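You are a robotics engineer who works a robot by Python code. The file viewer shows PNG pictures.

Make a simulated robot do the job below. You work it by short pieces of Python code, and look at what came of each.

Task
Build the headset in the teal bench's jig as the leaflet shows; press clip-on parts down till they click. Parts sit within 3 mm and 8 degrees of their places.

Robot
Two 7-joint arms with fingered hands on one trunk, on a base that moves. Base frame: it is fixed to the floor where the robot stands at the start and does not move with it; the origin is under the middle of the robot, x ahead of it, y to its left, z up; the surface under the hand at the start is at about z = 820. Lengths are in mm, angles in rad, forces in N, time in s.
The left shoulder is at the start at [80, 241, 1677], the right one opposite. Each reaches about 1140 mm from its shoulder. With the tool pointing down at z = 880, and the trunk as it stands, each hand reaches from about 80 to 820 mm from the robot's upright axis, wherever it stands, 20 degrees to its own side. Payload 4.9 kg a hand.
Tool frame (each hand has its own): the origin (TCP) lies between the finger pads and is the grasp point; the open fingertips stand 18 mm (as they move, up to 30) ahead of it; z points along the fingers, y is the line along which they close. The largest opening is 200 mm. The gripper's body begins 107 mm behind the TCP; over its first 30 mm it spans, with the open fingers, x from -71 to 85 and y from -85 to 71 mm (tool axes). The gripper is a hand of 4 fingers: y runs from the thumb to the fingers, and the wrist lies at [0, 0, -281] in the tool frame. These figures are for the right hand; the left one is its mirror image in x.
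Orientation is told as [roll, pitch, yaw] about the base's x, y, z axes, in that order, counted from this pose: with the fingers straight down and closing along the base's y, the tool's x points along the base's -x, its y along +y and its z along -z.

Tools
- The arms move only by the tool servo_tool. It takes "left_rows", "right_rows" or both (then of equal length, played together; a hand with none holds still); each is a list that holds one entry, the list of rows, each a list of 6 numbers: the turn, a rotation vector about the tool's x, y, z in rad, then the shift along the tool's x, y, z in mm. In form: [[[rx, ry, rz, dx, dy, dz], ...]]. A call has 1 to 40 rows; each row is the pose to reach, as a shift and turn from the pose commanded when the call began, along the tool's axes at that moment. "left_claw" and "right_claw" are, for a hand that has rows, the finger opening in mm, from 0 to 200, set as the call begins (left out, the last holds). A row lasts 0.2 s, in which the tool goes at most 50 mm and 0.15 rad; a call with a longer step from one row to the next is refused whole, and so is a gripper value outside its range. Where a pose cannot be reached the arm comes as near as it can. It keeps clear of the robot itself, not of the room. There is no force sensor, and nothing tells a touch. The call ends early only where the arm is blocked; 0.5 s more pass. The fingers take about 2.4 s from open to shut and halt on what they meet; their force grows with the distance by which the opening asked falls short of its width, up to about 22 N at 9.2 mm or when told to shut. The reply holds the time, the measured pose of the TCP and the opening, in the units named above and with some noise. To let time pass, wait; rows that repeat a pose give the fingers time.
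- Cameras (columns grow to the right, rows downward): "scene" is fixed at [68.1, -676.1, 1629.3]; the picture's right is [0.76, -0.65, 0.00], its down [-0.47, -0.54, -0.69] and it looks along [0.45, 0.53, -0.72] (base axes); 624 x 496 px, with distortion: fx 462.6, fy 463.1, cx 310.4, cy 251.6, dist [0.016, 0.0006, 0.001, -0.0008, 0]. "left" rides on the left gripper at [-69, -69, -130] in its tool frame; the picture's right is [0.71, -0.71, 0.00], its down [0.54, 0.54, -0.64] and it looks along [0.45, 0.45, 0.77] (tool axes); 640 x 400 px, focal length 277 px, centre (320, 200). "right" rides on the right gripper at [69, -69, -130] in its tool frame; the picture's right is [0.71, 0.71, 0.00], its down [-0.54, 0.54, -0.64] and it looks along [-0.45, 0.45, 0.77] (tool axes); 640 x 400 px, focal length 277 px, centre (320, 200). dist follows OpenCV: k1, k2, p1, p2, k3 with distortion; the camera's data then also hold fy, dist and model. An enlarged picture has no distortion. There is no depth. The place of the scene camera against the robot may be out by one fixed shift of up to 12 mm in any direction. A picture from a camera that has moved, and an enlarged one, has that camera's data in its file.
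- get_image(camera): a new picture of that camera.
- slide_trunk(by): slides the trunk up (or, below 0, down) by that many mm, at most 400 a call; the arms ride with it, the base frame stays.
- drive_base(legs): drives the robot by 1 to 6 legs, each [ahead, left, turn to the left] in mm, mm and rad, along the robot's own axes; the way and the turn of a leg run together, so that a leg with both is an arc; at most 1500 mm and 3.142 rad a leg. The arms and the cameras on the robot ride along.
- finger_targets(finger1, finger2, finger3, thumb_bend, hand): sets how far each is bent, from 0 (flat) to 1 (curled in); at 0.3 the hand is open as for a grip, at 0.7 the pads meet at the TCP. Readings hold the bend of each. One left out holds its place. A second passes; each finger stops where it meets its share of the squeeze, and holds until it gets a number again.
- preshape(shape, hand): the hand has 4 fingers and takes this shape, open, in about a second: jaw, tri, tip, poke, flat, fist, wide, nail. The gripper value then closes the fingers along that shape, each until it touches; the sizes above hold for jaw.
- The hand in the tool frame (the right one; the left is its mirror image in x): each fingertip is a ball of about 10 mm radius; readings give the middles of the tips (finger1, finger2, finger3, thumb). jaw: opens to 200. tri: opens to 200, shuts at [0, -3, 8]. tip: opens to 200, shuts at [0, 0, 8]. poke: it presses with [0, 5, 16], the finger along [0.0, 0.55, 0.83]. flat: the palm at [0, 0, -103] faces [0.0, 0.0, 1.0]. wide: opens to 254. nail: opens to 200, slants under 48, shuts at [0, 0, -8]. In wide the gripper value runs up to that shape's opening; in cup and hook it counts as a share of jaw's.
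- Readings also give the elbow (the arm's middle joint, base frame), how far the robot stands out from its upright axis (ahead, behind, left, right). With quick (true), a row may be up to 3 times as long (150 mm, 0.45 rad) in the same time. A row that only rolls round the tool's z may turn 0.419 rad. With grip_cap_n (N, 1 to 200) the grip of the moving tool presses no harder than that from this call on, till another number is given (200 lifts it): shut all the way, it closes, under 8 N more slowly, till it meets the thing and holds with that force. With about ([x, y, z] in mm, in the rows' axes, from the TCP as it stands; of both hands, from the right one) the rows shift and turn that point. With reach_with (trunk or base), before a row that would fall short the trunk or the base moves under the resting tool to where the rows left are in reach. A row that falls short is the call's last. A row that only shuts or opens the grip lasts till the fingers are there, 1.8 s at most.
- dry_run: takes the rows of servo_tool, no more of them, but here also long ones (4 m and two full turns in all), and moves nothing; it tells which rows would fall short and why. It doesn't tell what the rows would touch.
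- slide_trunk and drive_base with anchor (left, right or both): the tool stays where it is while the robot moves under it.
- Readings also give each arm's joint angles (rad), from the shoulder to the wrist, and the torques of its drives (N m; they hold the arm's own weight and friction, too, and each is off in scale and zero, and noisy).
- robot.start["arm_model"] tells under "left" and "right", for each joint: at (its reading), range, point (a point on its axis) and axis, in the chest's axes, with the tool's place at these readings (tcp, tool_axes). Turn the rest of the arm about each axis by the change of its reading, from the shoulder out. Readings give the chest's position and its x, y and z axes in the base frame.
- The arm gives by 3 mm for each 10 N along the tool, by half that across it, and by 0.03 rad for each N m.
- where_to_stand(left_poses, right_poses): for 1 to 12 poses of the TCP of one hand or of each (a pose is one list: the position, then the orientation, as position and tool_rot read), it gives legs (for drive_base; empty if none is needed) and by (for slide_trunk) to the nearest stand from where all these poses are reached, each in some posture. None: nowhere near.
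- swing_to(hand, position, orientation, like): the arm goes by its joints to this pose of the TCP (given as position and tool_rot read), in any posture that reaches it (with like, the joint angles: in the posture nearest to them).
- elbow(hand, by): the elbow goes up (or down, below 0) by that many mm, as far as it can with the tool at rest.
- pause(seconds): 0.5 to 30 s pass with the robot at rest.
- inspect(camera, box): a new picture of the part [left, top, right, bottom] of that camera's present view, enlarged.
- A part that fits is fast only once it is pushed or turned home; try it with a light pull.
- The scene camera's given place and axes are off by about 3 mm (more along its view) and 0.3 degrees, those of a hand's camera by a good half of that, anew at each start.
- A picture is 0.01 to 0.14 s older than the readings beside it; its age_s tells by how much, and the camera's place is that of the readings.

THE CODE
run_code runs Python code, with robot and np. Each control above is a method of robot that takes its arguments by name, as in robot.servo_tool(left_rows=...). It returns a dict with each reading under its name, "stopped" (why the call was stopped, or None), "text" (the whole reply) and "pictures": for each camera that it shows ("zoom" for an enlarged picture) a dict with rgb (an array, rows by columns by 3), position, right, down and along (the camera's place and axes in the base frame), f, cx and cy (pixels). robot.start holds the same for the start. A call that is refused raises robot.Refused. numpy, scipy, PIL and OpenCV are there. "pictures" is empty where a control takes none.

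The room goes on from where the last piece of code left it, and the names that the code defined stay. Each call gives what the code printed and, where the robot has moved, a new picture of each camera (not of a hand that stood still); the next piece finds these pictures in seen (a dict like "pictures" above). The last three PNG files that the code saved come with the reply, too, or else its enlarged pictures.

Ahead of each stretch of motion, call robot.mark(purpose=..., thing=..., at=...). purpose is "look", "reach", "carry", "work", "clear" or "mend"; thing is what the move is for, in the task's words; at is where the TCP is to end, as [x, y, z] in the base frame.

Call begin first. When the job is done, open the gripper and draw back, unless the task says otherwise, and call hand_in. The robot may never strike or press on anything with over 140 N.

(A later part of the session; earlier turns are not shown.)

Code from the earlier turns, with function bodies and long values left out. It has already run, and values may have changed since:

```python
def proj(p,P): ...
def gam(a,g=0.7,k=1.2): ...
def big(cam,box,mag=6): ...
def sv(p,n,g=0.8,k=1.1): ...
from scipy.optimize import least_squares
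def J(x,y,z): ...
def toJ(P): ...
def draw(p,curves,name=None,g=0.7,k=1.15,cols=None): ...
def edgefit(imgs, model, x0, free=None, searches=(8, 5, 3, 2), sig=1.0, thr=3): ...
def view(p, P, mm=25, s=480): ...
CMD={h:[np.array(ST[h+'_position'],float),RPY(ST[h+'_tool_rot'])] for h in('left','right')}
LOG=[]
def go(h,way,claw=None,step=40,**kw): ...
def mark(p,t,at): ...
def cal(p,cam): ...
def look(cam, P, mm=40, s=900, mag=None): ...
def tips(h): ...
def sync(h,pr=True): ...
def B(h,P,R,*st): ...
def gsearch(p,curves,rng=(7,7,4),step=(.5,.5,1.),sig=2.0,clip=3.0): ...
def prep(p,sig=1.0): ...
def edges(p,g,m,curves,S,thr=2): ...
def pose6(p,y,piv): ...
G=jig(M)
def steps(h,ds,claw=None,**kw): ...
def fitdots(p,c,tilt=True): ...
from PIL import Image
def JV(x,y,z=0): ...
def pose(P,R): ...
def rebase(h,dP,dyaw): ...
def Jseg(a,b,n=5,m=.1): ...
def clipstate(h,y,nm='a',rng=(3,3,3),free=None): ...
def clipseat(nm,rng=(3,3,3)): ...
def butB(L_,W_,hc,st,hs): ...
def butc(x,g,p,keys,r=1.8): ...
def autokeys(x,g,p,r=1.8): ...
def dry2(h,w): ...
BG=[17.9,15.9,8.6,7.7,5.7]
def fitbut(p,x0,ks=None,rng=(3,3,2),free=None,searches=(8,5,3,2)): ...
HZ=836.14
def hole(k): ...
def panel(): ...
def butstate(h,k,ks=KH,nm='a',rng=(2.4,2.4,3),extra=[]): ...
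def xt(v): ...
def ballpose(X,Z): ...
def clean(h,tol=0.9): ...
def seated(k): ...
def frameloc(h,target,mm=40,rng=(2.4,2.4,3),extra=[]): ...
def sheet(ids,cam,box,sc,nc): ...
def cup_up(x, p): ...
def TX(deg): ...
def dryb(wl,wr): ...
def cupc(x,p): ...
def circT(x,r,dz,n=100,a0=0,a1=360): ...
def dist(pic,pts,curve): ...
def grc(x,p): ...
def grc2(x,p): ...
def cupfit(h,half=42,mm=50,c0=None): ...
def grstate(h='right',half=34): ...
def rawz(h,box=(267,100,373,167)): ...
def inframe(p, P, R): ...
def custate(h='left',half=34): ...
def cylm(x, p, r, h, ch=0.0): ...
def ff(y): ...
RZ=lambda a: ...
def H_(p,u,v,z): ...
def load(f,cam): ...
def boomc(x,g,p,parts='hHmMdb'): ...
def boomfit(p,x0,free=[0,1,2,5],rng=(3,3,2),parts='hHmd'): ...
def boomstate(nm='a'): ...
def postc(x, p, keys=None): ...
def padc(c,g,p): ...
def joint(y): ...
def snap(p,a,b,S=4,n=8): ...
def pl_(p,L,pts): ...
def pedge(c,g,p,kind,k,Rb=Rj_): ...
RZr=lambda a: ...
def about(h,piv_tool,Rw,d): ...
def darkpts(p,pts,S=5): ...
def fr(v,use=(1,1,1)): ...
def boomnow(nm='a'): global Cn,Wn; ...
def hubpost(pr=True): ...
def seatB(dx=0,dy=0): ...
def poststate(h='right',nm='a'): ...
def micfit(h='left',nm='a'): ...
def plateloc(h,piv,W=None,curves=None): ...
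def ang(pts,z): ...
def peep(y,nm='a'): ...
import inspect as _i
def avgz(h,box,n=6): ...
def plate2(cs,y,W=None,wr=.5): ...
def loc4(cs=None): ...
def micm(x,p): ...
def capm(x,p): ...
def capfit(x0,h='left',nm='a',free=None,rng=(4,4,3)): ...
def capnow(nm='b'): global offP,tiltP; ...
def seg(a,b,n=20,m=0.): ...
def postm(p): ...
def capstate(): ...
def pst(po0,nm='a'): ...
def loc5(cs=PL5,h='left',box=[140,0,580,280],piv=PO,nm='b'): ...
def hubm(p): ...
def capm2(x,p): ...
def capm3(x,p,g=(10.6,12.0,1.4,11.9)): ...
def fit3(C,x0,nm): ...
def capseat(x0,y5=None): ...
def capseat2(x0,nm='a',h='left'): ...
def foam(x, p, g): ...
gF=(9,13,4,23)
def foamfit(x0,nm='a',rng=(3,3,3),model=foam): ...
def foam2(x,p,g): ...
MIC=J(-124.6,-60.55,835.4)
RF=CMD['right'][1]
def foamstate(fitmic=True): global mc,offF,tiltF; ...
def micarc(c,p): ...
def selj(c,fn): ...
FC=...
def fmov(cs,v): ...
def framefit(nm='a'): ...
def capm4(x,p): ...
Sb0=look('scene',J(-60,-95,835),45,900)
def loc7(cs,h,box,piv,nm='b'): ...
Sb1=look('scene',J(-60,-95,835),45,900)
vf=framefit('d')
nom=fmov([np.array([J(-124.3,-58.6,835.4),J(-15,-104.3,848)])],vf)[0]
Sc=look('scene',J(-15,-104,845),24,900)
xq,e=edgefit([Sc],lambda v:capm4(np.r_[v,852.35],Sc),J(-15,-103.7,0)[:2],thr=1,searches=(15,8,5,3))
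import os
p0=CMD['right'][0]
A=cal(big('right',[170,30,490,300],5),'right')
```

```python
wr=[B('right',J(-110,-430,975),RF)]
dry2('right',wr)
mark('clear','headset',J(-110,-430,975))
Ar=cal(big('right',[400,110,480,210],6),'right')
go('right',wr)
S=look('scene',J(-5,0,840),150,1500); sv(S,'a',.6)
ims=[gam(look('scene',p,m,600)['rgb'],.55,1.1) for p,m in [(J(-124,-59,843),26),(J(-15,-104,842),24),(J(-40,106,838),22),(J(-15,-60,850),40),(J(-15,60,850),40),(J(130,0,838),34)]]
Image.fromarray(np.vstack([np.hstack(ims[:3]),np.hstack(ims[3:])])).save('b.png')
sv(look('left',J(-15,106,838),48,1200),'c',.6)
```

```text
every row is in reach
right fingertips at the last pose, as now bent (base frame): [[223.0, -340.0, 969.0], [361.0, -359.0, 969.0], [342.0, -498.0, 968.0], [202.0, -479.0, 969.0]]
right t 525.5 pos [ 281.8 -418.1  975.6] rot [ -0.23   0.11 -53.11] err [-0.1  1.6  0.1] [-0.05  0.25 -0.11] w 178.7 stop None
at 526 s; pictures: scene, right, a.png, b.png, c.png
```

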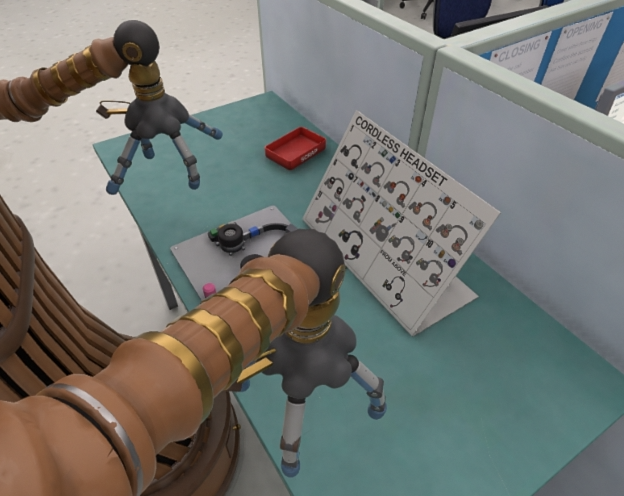

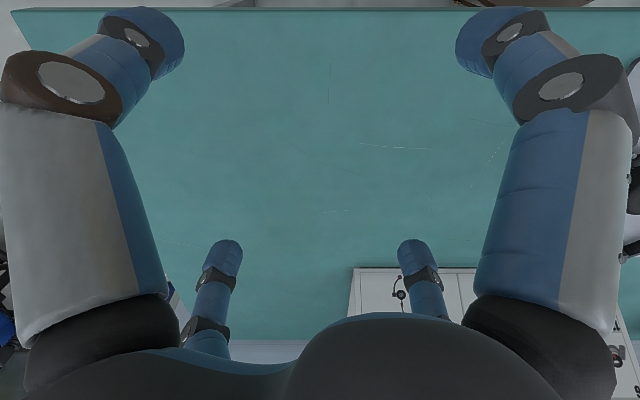

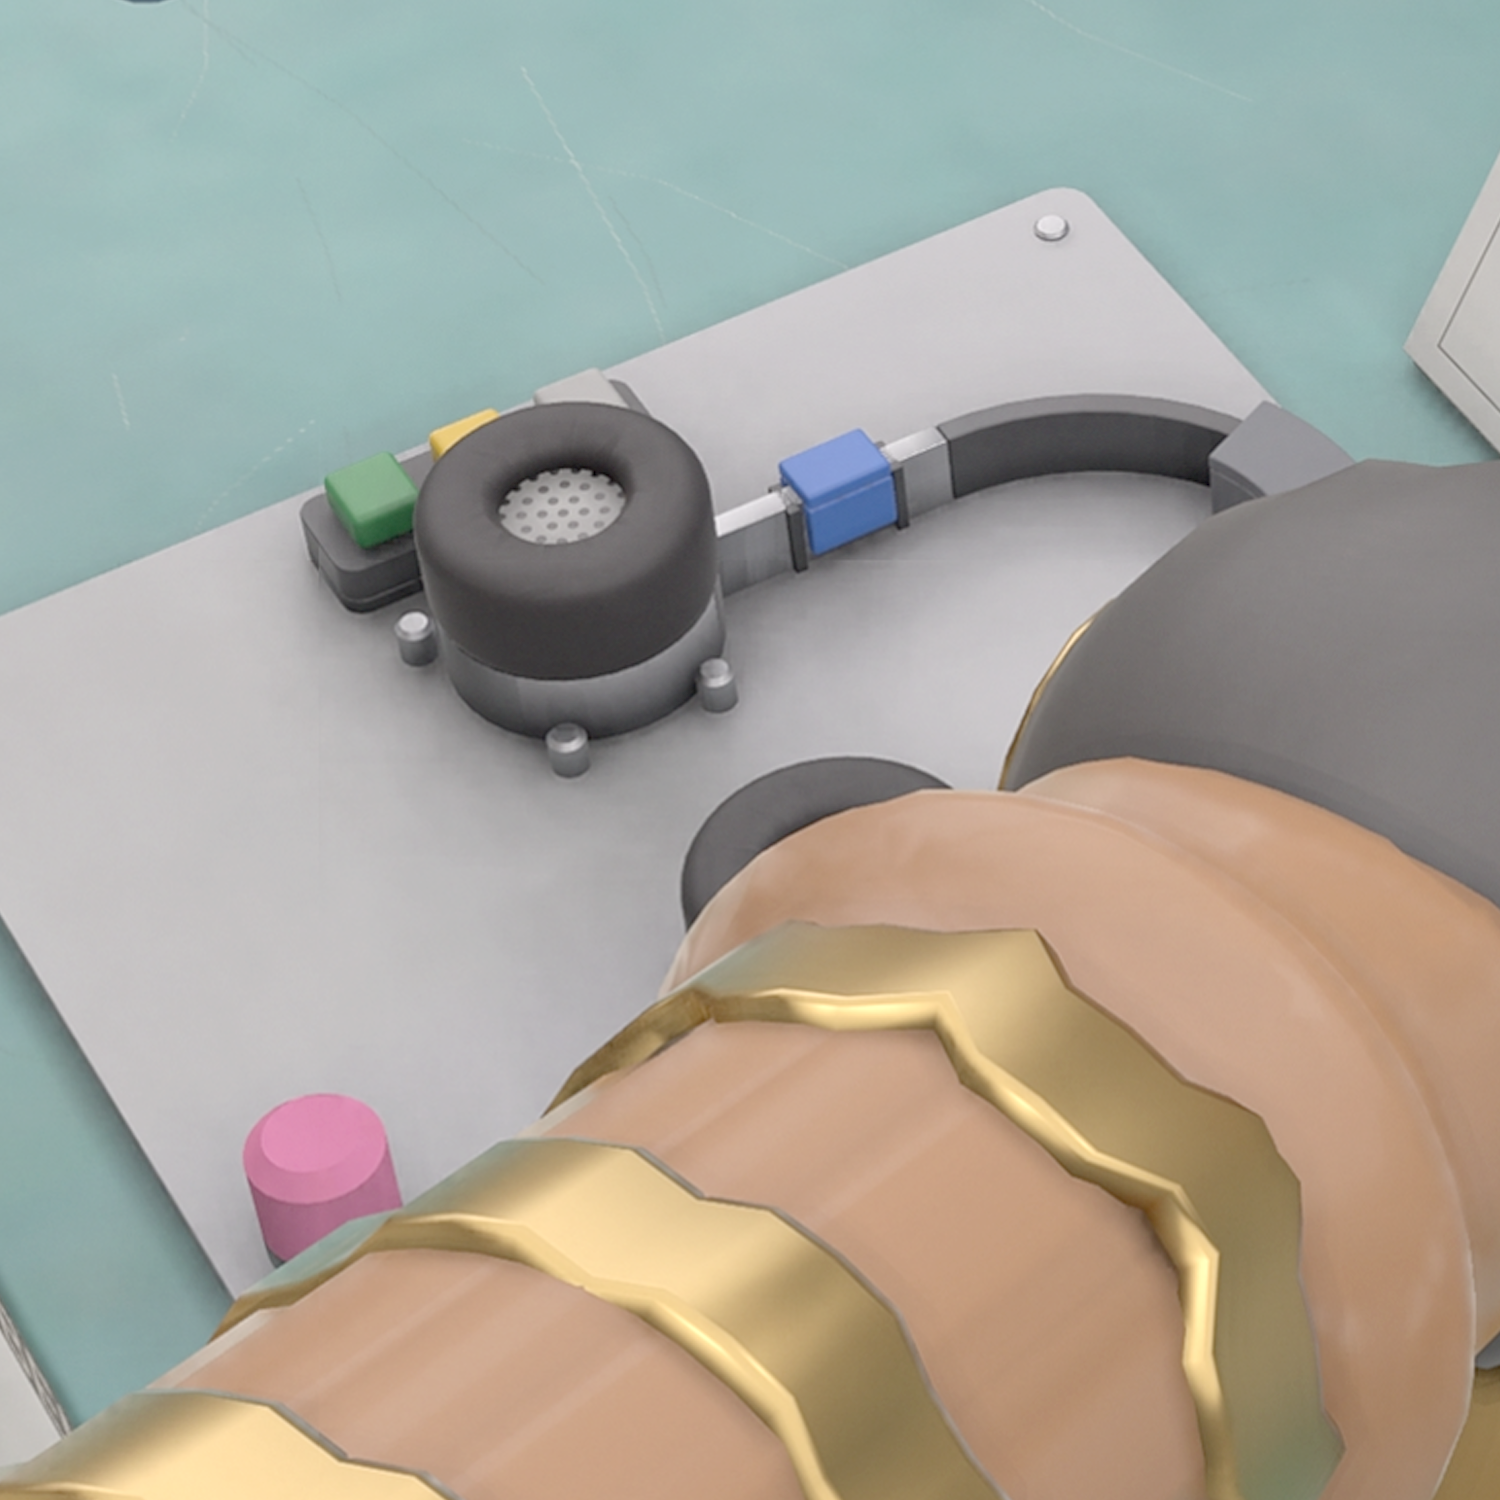

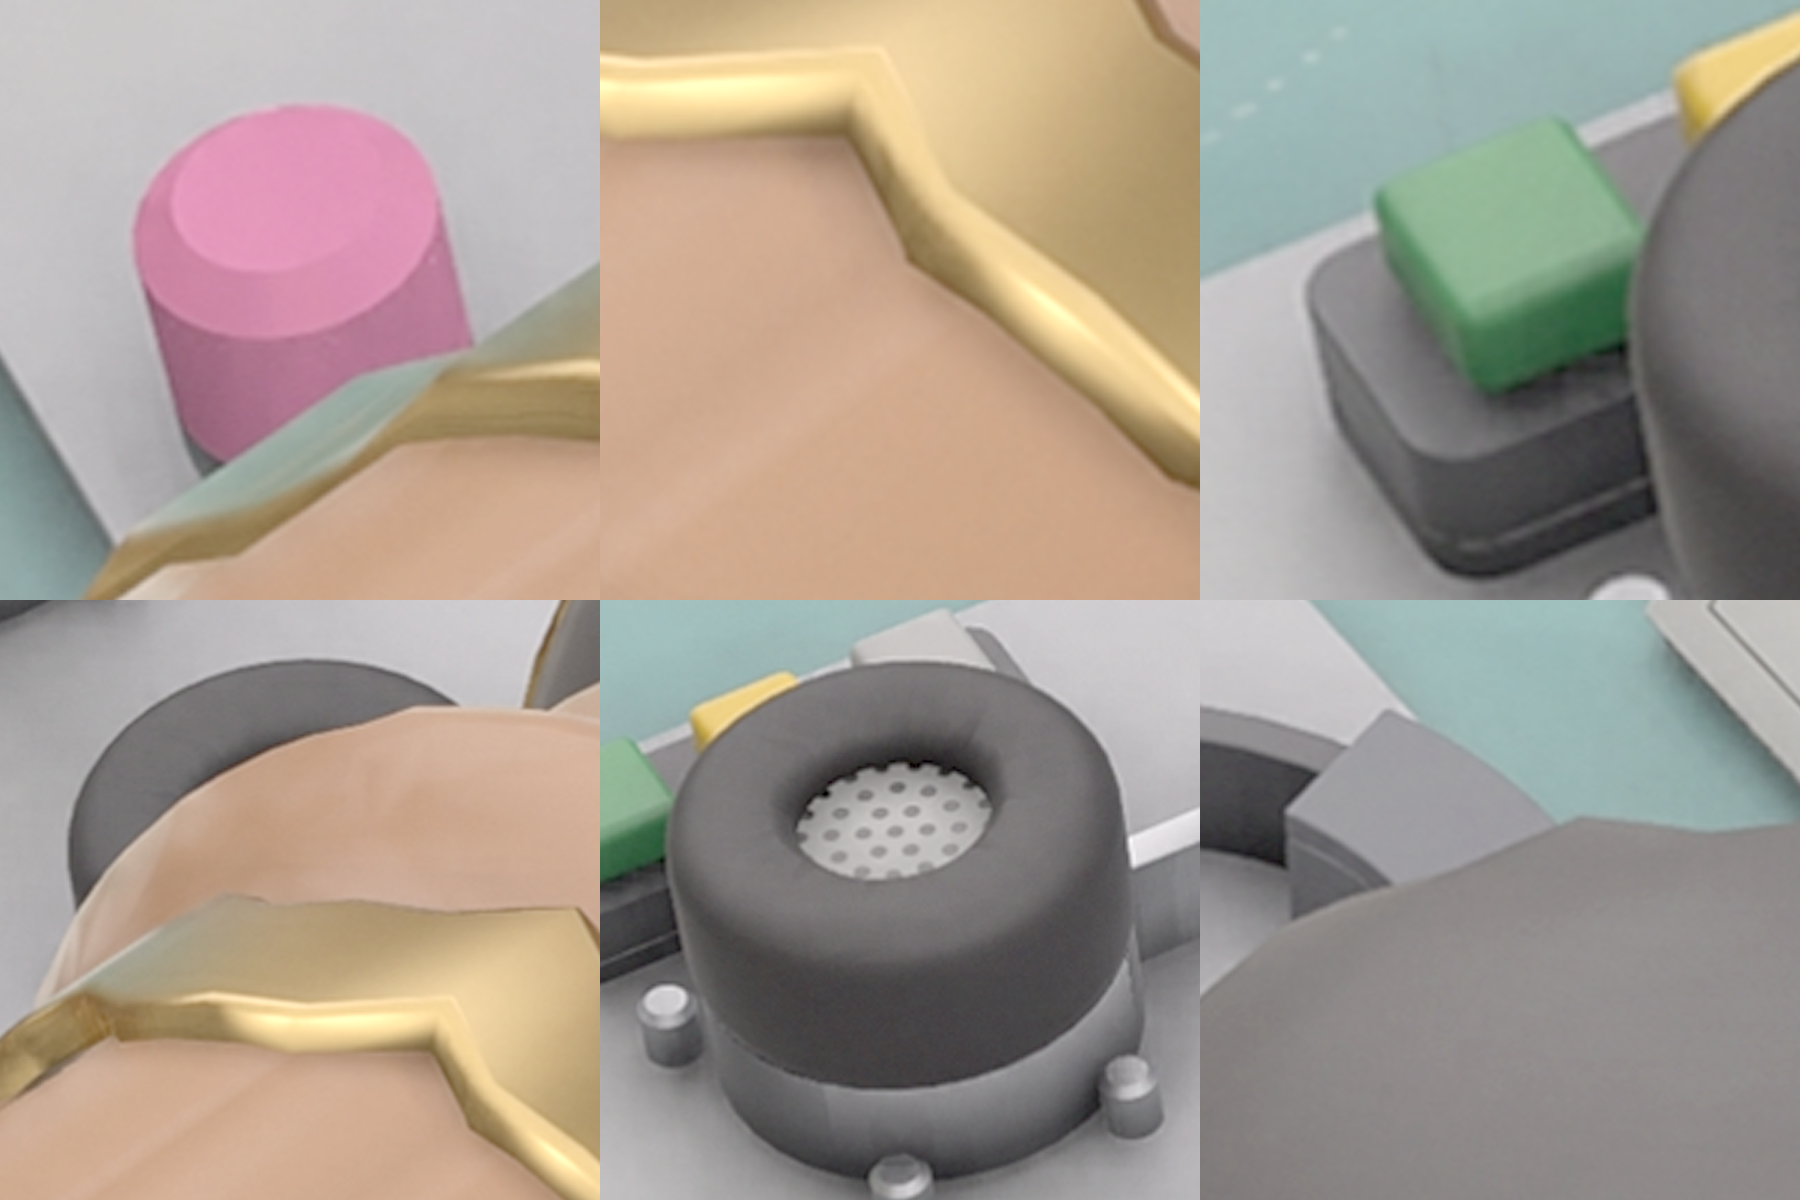

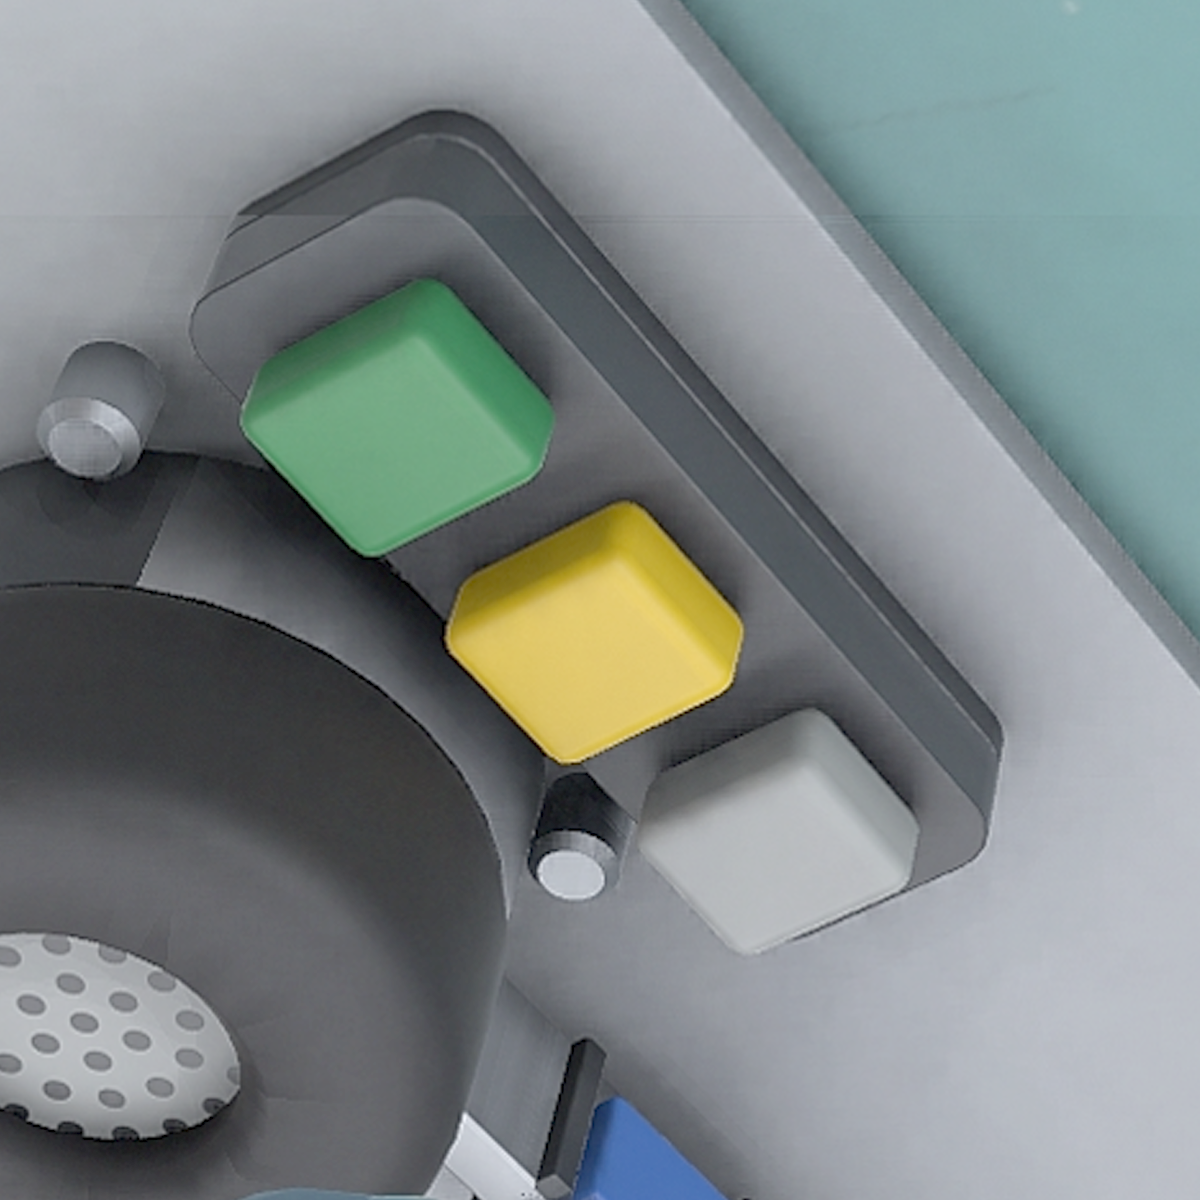

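```python
import types
fn=[k for k,v in globals().items() if isinstance(v,types.FunctionType) and v.__code__.co_filename.startswith('code')]
print([(k,globals()[k].__code__.co_filename[4:]) for k in fn if int(globals()[k].__code__.co_filename[4:])>=150])
for e in LOG:
    if 'left_position' in e:
        for h in('left','right'):
            q=toJ(np.array(e[h+'_position'],float))
            if abs(q[1]-106)<8 and -50<q[0]<20 and q[2]<870: print(round(e['t'],1),h,q.round(1),e[h+'_width'],e[h+'_shape'],np.round(e[h+'_joint torques'],0)[[0,1,3]])
```

```text
Traceback (most recent call last):
  File "code336", line 3, in <module>
    print([(k,globals()[k].__code__.co_filename[4:]) for k in fn if int(globals()[k].__code__.co_filename[4:])>=150])
                                                                        ^^^^^^^^^^^^^^^^^^^^^
AttributeError: 'list' object has no attribute '__code__'. Did you mean: '__add__'?
at 526 s; pictures: none, as the robot has not moved
```

```python
_fl=[(k,int(v.__code__.co_filename[4:])) for k,v in list(globals().items()) if isinstance(v,types.FunctionType) and v.__code__.co_filename.startswith('code')]
print([a for a in _fl if a[1]>=150])
for e in LOG:
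    if 'left_position' in e:
        for h in('left','right'):
            q=toJ(np.array(e[h+'_position'],float))
            if abs(q[1]-106)<8 and -50<q[0]<20 and q[2]<870: print(round(e['t'],1),h,q.round(1),e[h+'_width'],e[h+'_shape'],np.round(e[h+'_joint torques'],0)[[0,1,3]])
```

```text
[('f', 320), ('seg', 301), ('clipstate', 155), ('Jseg', 154), ('clipseat', 157), ('butB', 161), ('butc', 161), ('autokeys', 161), ('dry2', 162), ('fitbut', 164), ('hole', 167), ('panel', 167), ('butstate', 168), ('xt', 177), ('ballpose', 178), ('clean', 183), ('seated', 187), ('frameloc', 188), ('pl_', 259), ('sheet', 195), ('cup_up', 199), ('TX', 200), ('dryb', 200), ('cupc', 201), ('circT', 204), ('dist', 204), ('grc', 207), ('grc2', 213), ('cupfit', 214), ('grstate', 215), ('rawz', 218), ('inframe', 221), ('custate', 224), ('cylm', 235), ('ff', 236), ('RZ', 246), ('H_', 249), ('load', 249), ('boomc', 252), ('boomfit', 253), ('boomstate', 255), ('postc', 256), ('padc', 256), ('joint', 258), ('snap', 259), ('pedge', 259), ('RZr', 260), ('about', 261), ('darkpts', 262), ('fr', 262), ('boomnow', 264), ('hubpost', 265), ('seatB', 269), ('poststate', 270), ('micfit', 273), ('plateloc', 274), ('ang', 275), ('peep', 277), ('avgz', 283), ('plate2', 285), ('loc4', 289), ('micm', 293), ('capm', 295), ('capfit', 295), ('capnow', 300), ('postm', 301), ('capstate', 302), ('pst', 303), ('hubm', 305), ('loc5', 305), ('capseat', 312), ('capm2', 307), ('capm3', 308), ('fit3', 309), ('loc6', 332), ('capseat2', 316), ('foam', 320), ('foamfit', 321), ('foam2', 323), ('micarc', 326), ('foamstate', 325), ('selj', 331), ('fmov', 331), ('framefit', 331), ('capm4', 331), ('loc7', 332)]
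305.4 left [-13.8 106.2 852.6] 10.5 nail [ 1.  5. 16.]
306.5 left [-13.4 106.  850.3] 10.9 nail [ 2.  5. 13.]
307.4 left [-13.9 107.8 850.9] 10.3 nail [ 2.  6. 16.]
308.1 left [-13.2 107.8 847.9] 10.3 nail [ 2.  5. 16.]
309.3 left [-13.8 106.5 845.1] 10.7 nail [2. 3. 8.]
310.3 left [-13.  107.3 848.5] 8.2 nail [ 1.  6. 17.]
310.8 left [-12.9 107.3 848.1] 8.2 nail [ 2.  6. 17.]
338.6 left [-37.8 107.5 855.7] 9.0 nail [ 1.  4. 16.]
340.1 left [-39.6 106.9 852.2] 8.2 nail [ 2.  4. 17.]
341.1 left [-37.2 106.5 848.4] 8.1 nail [ 2.  4. 16.]
341.5 left [-36.8 106.7 847.9] 8.3 nail [ 2.  4. 15.]
424.3 right [  8.4 104.4 855.5] 7.0 nail [-3. 18. 12.]
425.0 right [ 10.4 105.4 853.6] 7.1 nail [-2. 18. 12.]
425.7 right [ 11.3 106.7 851.7] 8.8 nail [-2. 17.  8.]
426.5 right [ 10.9 105.3 853.2] 7.0 nail [-3. 17. 12.]
427.1 right [  9.5 105.6 848.9] 6.5 nail [-2. 18. 12.]
at 526 s; pictures: none, as the robot has not moved
```

```python
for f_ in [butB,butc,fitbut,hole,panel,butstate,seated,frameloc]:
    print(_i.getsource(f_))
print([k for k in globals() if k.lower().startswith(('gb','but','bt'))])
for e in LOG:
    if 'left_position' in e and (304<e['t']<314 or 338<e['t']<345): print(round(e['t'],1),toJ(np.array(e['left_position'],float)).round(1),e['left_width'],np.round(e['left_joint torques'],1)[[0,1,2,3]],e['left_fingertips'][1],e['left_fingertips'][3])
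for e in LOG:
    if 'right_position' in e and (424<e['t']<431): print(round(e['t'],1),toJ(np.array(e['right_position'],float)).round(1),e['right_width'],np.round(e['right_joint torques'],1)[[0,1,2,3]],e['right_fingertips'][1],e['right_fingertips'][3])
```

```text
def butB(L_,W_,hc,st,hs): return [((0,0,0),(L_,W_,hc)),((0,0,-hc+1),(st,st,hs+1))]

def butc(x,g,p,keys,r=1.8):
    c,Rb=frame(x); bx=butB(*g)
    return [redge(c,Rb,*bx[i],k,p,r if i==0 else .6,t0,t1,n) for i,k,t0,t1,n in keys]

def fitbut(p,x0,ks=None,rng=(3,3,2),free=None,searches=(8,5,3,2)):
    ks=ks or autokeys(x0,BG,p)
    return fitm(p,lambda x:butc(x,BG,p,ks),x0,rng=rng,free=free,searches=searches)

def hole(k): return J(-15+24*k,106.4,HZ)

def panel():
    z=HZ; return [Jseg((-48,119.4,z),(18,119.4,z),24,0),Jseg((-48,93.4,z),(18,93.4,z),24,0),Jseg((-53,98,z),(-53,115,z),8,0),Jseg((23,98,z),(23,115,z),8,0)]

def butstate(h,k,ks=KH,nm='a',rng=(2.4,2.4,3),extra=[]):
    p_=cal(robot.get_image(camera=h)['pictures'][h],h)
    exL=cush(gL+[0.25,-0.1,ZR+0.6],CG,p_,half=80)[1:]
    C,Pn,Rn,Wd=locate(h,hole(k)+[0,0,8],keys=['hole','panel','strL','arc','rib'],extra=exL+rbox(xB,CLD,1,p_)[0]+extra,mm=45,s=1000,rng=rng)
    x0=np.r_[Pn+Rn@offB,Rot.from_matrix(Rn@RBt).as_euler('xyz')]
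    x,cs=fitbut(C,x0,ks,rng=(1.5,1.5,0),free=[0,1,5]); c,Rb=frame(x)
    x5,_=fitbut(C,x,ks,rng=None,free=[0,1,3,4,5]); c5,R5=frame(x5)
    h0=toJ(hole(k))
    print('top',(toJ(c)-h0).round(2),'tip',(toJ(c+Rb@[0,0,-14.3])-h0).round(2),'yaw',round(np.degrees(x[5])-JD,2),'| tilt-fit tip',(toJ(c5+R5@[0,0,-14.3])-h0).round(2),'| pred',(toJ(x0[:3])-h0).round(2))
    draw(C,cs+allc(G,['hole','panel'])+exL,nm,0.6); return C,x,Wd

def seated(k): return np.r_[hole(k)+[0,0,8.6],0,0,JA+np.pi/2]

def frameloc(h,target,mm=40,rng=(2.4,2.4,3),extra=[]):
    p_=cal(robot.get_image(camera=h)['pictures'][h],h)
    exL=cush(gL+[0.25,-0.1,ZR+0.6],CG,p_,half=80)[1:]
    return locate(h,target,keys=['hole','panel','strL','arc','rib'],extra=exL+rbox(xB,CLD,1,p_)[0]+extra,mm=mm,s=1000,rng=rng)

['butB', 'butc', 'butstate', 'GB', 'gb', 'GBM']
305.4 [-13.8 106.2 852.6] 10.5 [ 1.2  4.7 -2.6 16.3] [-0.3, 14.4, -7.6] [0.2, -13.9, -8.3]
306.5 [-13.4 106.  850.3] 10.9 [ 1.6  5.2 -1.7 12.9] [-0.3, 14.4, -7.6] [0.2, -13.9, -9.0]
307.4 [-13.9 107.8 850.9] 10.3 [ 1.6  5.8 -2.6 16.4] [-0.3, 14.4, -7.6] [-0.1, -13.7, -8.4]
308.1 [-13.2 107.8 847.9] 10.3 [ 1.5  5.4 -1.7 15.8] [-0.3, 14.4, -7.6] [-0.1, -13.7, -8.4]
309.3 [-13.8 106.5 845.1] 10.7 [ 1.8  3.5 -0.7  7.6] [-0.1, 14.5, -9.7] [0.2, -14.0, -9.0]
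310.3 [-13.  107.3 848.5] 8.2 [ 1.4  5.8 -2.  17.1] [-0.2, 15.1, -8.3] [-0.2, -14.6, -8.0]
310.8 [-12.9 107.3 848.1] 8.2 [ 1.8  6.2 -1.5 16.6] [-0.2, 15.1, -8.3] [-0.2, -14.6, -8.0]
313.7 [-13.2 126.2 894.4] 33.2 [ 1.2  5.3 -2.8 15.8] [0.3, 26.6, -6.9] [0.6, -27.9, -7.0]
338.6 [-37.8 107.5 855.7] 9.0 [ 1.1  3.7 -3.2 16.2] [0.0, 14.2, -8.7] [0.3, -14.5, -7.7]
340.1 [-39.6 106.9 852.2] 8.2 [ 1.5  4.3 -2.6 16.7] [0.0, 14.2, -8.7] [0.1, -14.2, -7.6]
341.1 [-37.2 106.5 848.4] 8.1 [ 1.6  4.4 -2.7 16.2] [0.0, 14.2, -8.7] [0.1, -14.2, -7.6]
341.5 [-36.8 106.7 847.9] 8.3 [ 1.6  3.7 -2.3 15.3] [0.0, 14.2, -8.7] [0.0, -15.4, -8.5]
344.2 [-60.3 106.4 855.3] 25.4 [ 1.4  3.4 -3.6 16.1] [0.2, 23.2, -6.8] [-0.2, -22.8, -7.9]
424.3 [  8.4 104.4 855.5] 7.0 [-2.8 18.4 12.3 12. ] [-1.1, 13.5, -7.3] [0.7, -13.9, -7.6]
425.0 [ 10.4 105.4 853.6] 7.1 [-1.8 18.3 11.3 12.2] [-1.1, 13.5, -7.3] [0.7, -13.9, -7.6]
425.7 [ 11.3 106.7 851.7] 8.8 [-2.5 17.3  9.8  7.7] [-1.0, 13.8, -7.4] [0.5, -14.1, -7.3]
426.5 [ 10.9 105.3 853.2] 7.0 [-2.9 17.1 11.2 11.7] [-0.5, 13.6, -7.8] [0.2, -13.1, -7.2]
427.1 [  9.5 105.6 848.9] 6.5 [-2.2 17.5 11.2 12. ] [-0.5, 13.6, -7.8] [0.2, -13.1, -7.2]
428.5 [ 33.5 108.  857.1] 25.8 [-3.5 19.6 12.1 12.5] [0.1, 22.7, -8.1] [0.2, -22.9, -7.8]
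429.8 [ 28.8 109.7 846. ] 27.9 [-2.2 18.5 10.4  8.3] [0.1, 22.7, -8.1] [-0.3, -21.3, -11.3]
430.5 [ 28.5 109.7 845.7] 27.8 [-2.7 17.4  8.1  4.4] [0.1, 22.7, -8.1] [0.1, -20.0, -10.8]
at 526 s; pictures: none, as the robot has not moved
```

```python
for e in LOG:
    if 'left_position' in e and (343<e['t']<352): print(round(e['t'],1),toJ(np.array(e['left_position'],float)).round(1),e['left_width'],np.round(e['left_joint torques'],1)[[0,1,2,3]],e['left_fingertips'][1],e['left_fingertips'][3])
print(BG,HZ)
CL=look('left',J(-15,106,838),48,1200)
pc_=panel()
# localise the left view on the panel and the plate's left edge, the scene view on the panel
def relfit(C):
    d,s=gsearch(C,pc_,(4,4,0)); v,e=edgefit([C],lambda v:[c+np.r_[v,0] for c in pc_],d[:2],thr=1); return np.r_[v,0]
out=[]
for C,nm in((CL,'a'),(view(Ar,J(-15,106,838),45,1000),'b')):
    sh=relfit(C); cs=[c+sh for c in pc_]
    for k in(-1,0,1):
        x0=seated(k); x0[:3]+=sh
        try:
            xb,cb=fitbut(C,x0,rng=(1.5,1.5,0),free=[0,1,5]); print(nm,k,(toJ(xb[:3])-toJ(x0[:3])).round(2),round(np.degrees(xb[5]-x0[5]),1)); cs+=butc(x0,BG,C,autokeys(x0,BG,C))
        except Exception as ex: print(ex)
    draw(C,[np.concatenate(cs)],nm,.6)
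```

```text
344.2 [-60.3 106.4 855.3] 25.4 [ 1.4  3.4 -3.6 16.1] [0.2, 23.2, -6.8] [-0.2, -22.8, -7.9]
346.1 [-58.1 107.7 846.8] 26.4 [ 0.8 -1.5 -2.7  8.8] [0.1, 21.6, -9.9] [-0.2, -22.8, -7.9]
347.2 [-57.7 107.3 847.2] 25.7 [ 0.9 -2.8 -2.2  5.2] [0.1, 21.6, -9.9] [-0.2, -22.8, -7.9]
351.0 [157.7 377.6 925.3] 46.2 [ 1.4 14.6 -0.2 16.4] [-0.7, 31.3, -7.5] [0.0, -32.3, -7.6]
351.9 [157.8 377.3 925.8] 189.1 [ 1.4 14.8 -0.2 15.8] [0.8, 108.2, 8.4] [-0.1, -107.5, 7.9]
[17.9, 15.9, 8.6, 7.7, 5.7] 836.14
fit [427.97 100.2  844.74] [ 0.    0.   81.62] (0.37, 35, 49)
a -1 [ 0.31 -0.56  0.  ] -0.3
fit [451.64  97.18 844.74] [ 0.    0.   81.82] (0.21, 52, 52)
a 0 [ 0.17 -0.23  0.  ] -0.1
fit [475.56  93.72 844.74] [ 0.    0.   81.06] (0.16, 41, 48)
a 1 [ 0.34 -0.3   0.  ] -0.9
fit [430.13 103.61 844.74] [ 0.    0.   81.82] (0.47, 49, 57)
b -1 [0.45 0.28 0.  ] -0.1
fit [454.07 100.28 844.74] [ 0.    0.   82.04] (0.24, 39, 51)
b 0 [0.63 0.34 0.  ] 0.1
fit [477.51  96.26 844.74] [ 0.    0.   81.46] (0.2, 28, 38)
b 1 [ 0.4  -0.35  0.  ] -0.5
at 526 s; pictures: a.png, b.png
```

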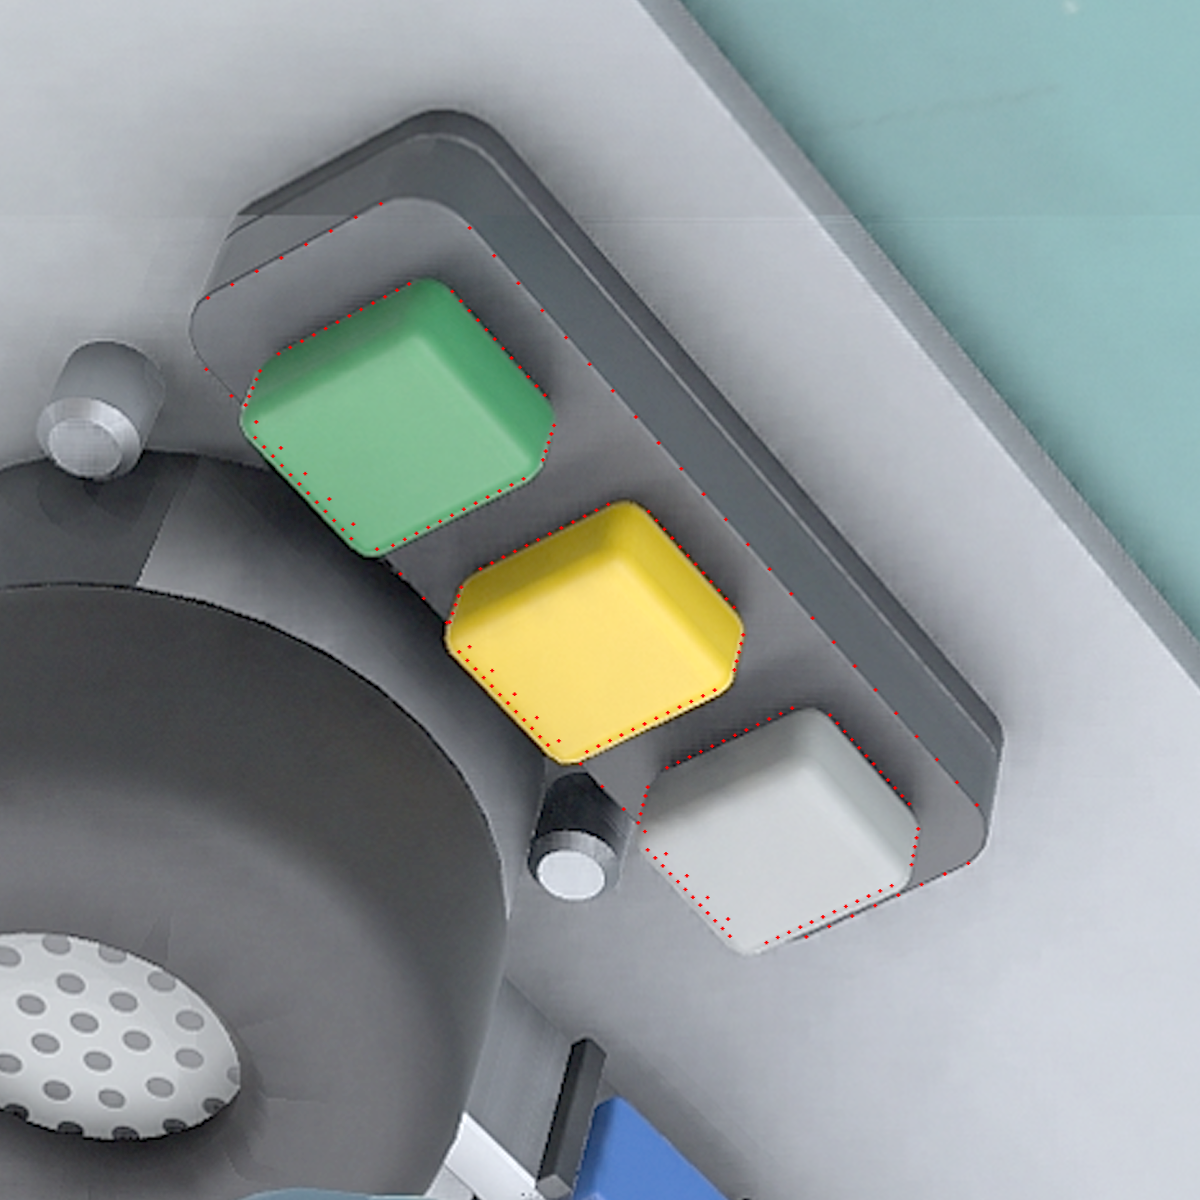

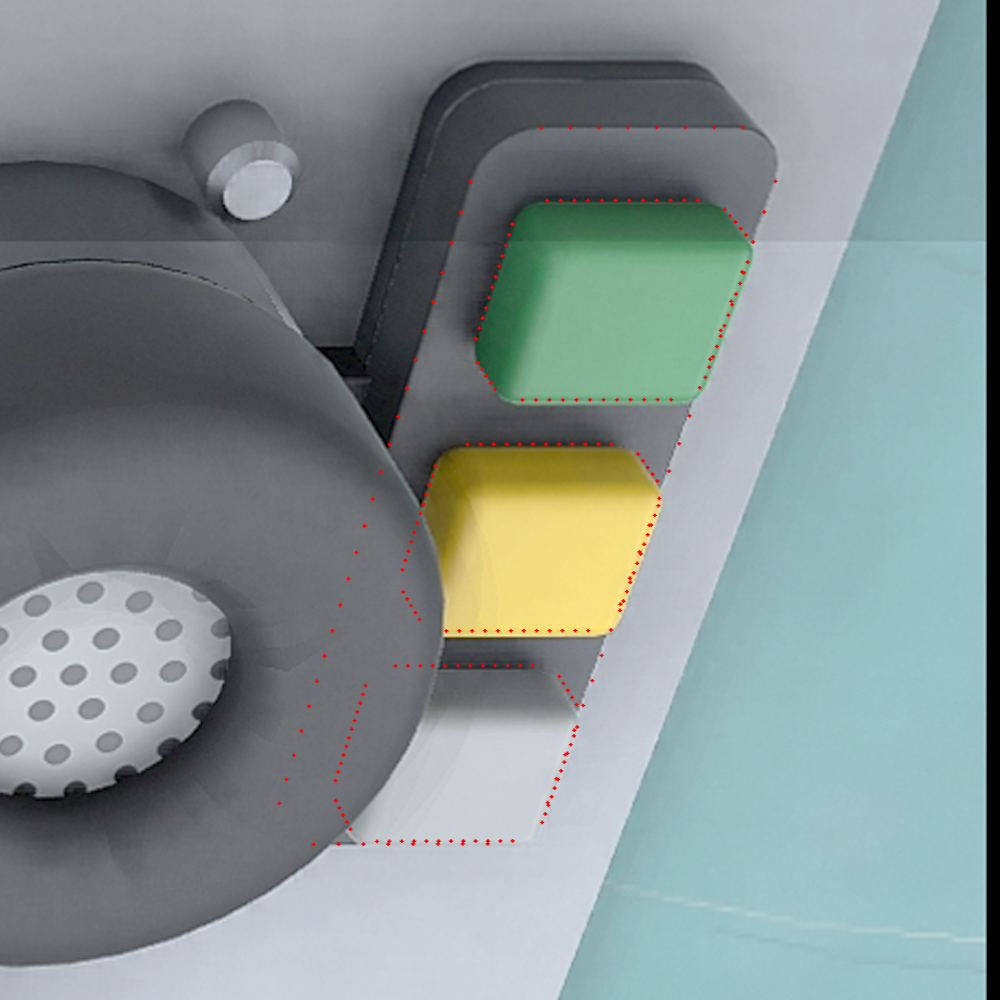

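```python
PLA=[seg(J(-145,-120,824.3),J(-145,60,824.3),50),seg(J(-130,-135,824.3),J(130,-135,824.3),60),seg(J(-70,135,824.3),J(130,135,824.3),40),seg(J(145,-120,824.3),J(145,-35,824.3),20),seg(J(145,35,824.3),J(145,70,824.3),10)]
piv=J(0,0,824.3); pts=np.concatenate(PLA); pre=prep(A,1.0); d,s=gsearch(A,PLA,(4,4,4),sig=1.5); yA=np.r_[-d,0,0,0]
for S_ in(8,6,4,3,2):
    ok,e,n=edges(pose6(A,yA,piv),*pre,PLA,S_)
    r=least_squares(lambda y:np.r_[((proj(pose6(A,y,piv),pts[ok])-e[ok])*n[ok]).sum(1),y[3:]/np.array([.003,.003,.01])],yA,loss='cauchy',f_scale=S_/3,x_scale=[1,1,1,.005,.005,.005]); yA=r.x
print(yA[:3].round(2),np.degrees(yA[3:]).round(2),ok.sum(),len(ok)); A6=pose6(A,yA,piv)
vf,e=edgefit([A6],lambda v:fmov([c for c in FC if toJ(c[0])[0]>55],v),np.zeros(3),thr=1.5); print('frame',vf[:2].round(2),np.degrees(vf[2]).round(2),e)
vs=framefit('b')
Cf=view(A6,J(-124,-59,850),26,800); xf,e=edgefit([Cf],lambda v:foam(np.r_[v,858.4],Cf,gF),J(-124.3,-59.7,0)[:2],thr=1,searches=(15,8,5,3)); print('foam',toJ(np.r_[xf,858.4]).round(2),e)
Cp=view(A6,J(-15,-104,848),24,800); xp,e=edgefit([Cp],lambda v:capm4(np.r_[v,852.35],Cp),J(-15.2,-103.7,0)[:2],thr=1,searches=(15,8,5,3)); print('cap',toJ(np.r_[xp,852.35]).round(2),e)
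for s_ in(-1,1):
    g0=J(-15,60.2*s_,861.4); xg_,n_=fitdots(view(A6,g0,22,800),g0,tilt=False); print('grille',toJ(xg_[:3]).round(2),n_)
print('nominal mic/post',[toJ(p).round(2) for p in fmov([np.array([J(-124.3,-58.6,835.4),J(-15,-104.3,848)])],vf)[0]])
sv(big('scene',[80,80,624,496],2.5),'a',.85)
import os; os.remove('b.png')
```

```text
[-1.15 -1.76  0.18] [-0.09 -0.02 -0.07] 65 180
frame [1.56 0.31] -0.59 (0.22, 99, 102)
frame [1.1  0.12] -0.36 (0.22, 60, 60)
foam [-123.6   -60.44  858.4 ] (0.49, 111, 120)
cap [ -14.68 -103.06  852.35] (1.15, 25, 56)
grille [-13.1  -60.5  860.51] (23, 0.027)
grille [-12.31  60.79 860.37] (21, 0.032)
nominal mic/post [array([-123.34,  -57.16,  835.4 ]), array([ -14.52, -103.99,  848.  ])]
at 526 s; pictures: a.png
```

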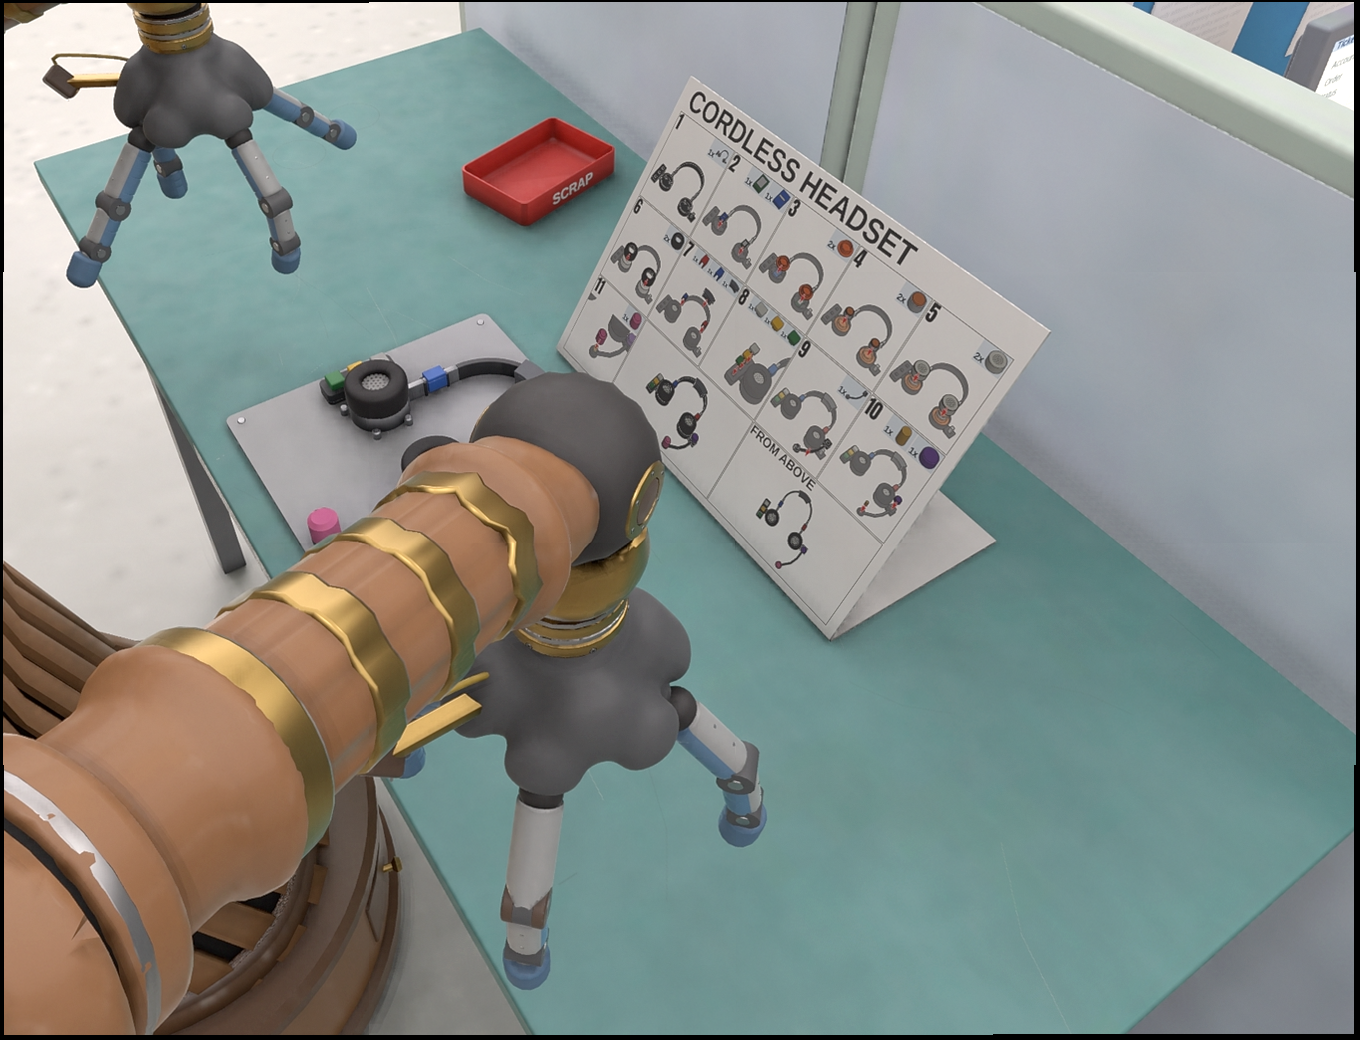

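```python
PLA=[seg(J(-145,-120,824.3),J(-145,60,824.3),50),seg(J(-130,-135,824.3),J(130,-135,824.3),60),seg(J(-70,135,824.3),J(130,135,824.3),40),seg(J(145,-120,824.3),J(145,-35,824.3),20),seg(J(145,35,824.3),J(145,70,824.3),10)]
pts=np.concatenate(PLA); best=None
rng_=np.random.default_rng(0)
for y in [np.zeros(6)]+[np.r_[rng_.uniform(-2.5,2.5,3),0,0,0] for _ in range(14)]:
    for S_ in(14,10,6,4,3,2):
        ok,e,n=edges(pose6(A,y,piv),*pre,PLA,S_)
        if ok.sum()<20: break
        r=least_squares(lambda y:np.r_[((proj(pose6(A,y,piv),pts[ok])-e[ok])*n[ok]).sum(1),y[3:]/np.array([.003,.003,.01])],y,loss='cauchy',f_scale=S_/3,x_scale=[1,1,1,.005,.005,.005]); y=r.x
    sc=(abs(r.fun[:-3])<.6).sum() if ok.sum()>=20 else 0
    if best is None or sc>best[0]: best=(sc,y)
yA=best[1]; print(best[0],yA[:3].round(2),np.degrees(yA[3:]).round(2)); A6=pose6(A,yA,piv)
draw(A6,[np.concatenate(PLA),np.concatenate(G['screw']),np.concatenate(G['pegR']+G['pegL']),np.concatenate(G['strR']+G['strL']+G['arc']+G['panel'])],'a',.6)
```

```text
65 [-2.45  1.52  8.07] [ 0.2   2.37 -0.08]
at 526 s; pictures: a.png
```

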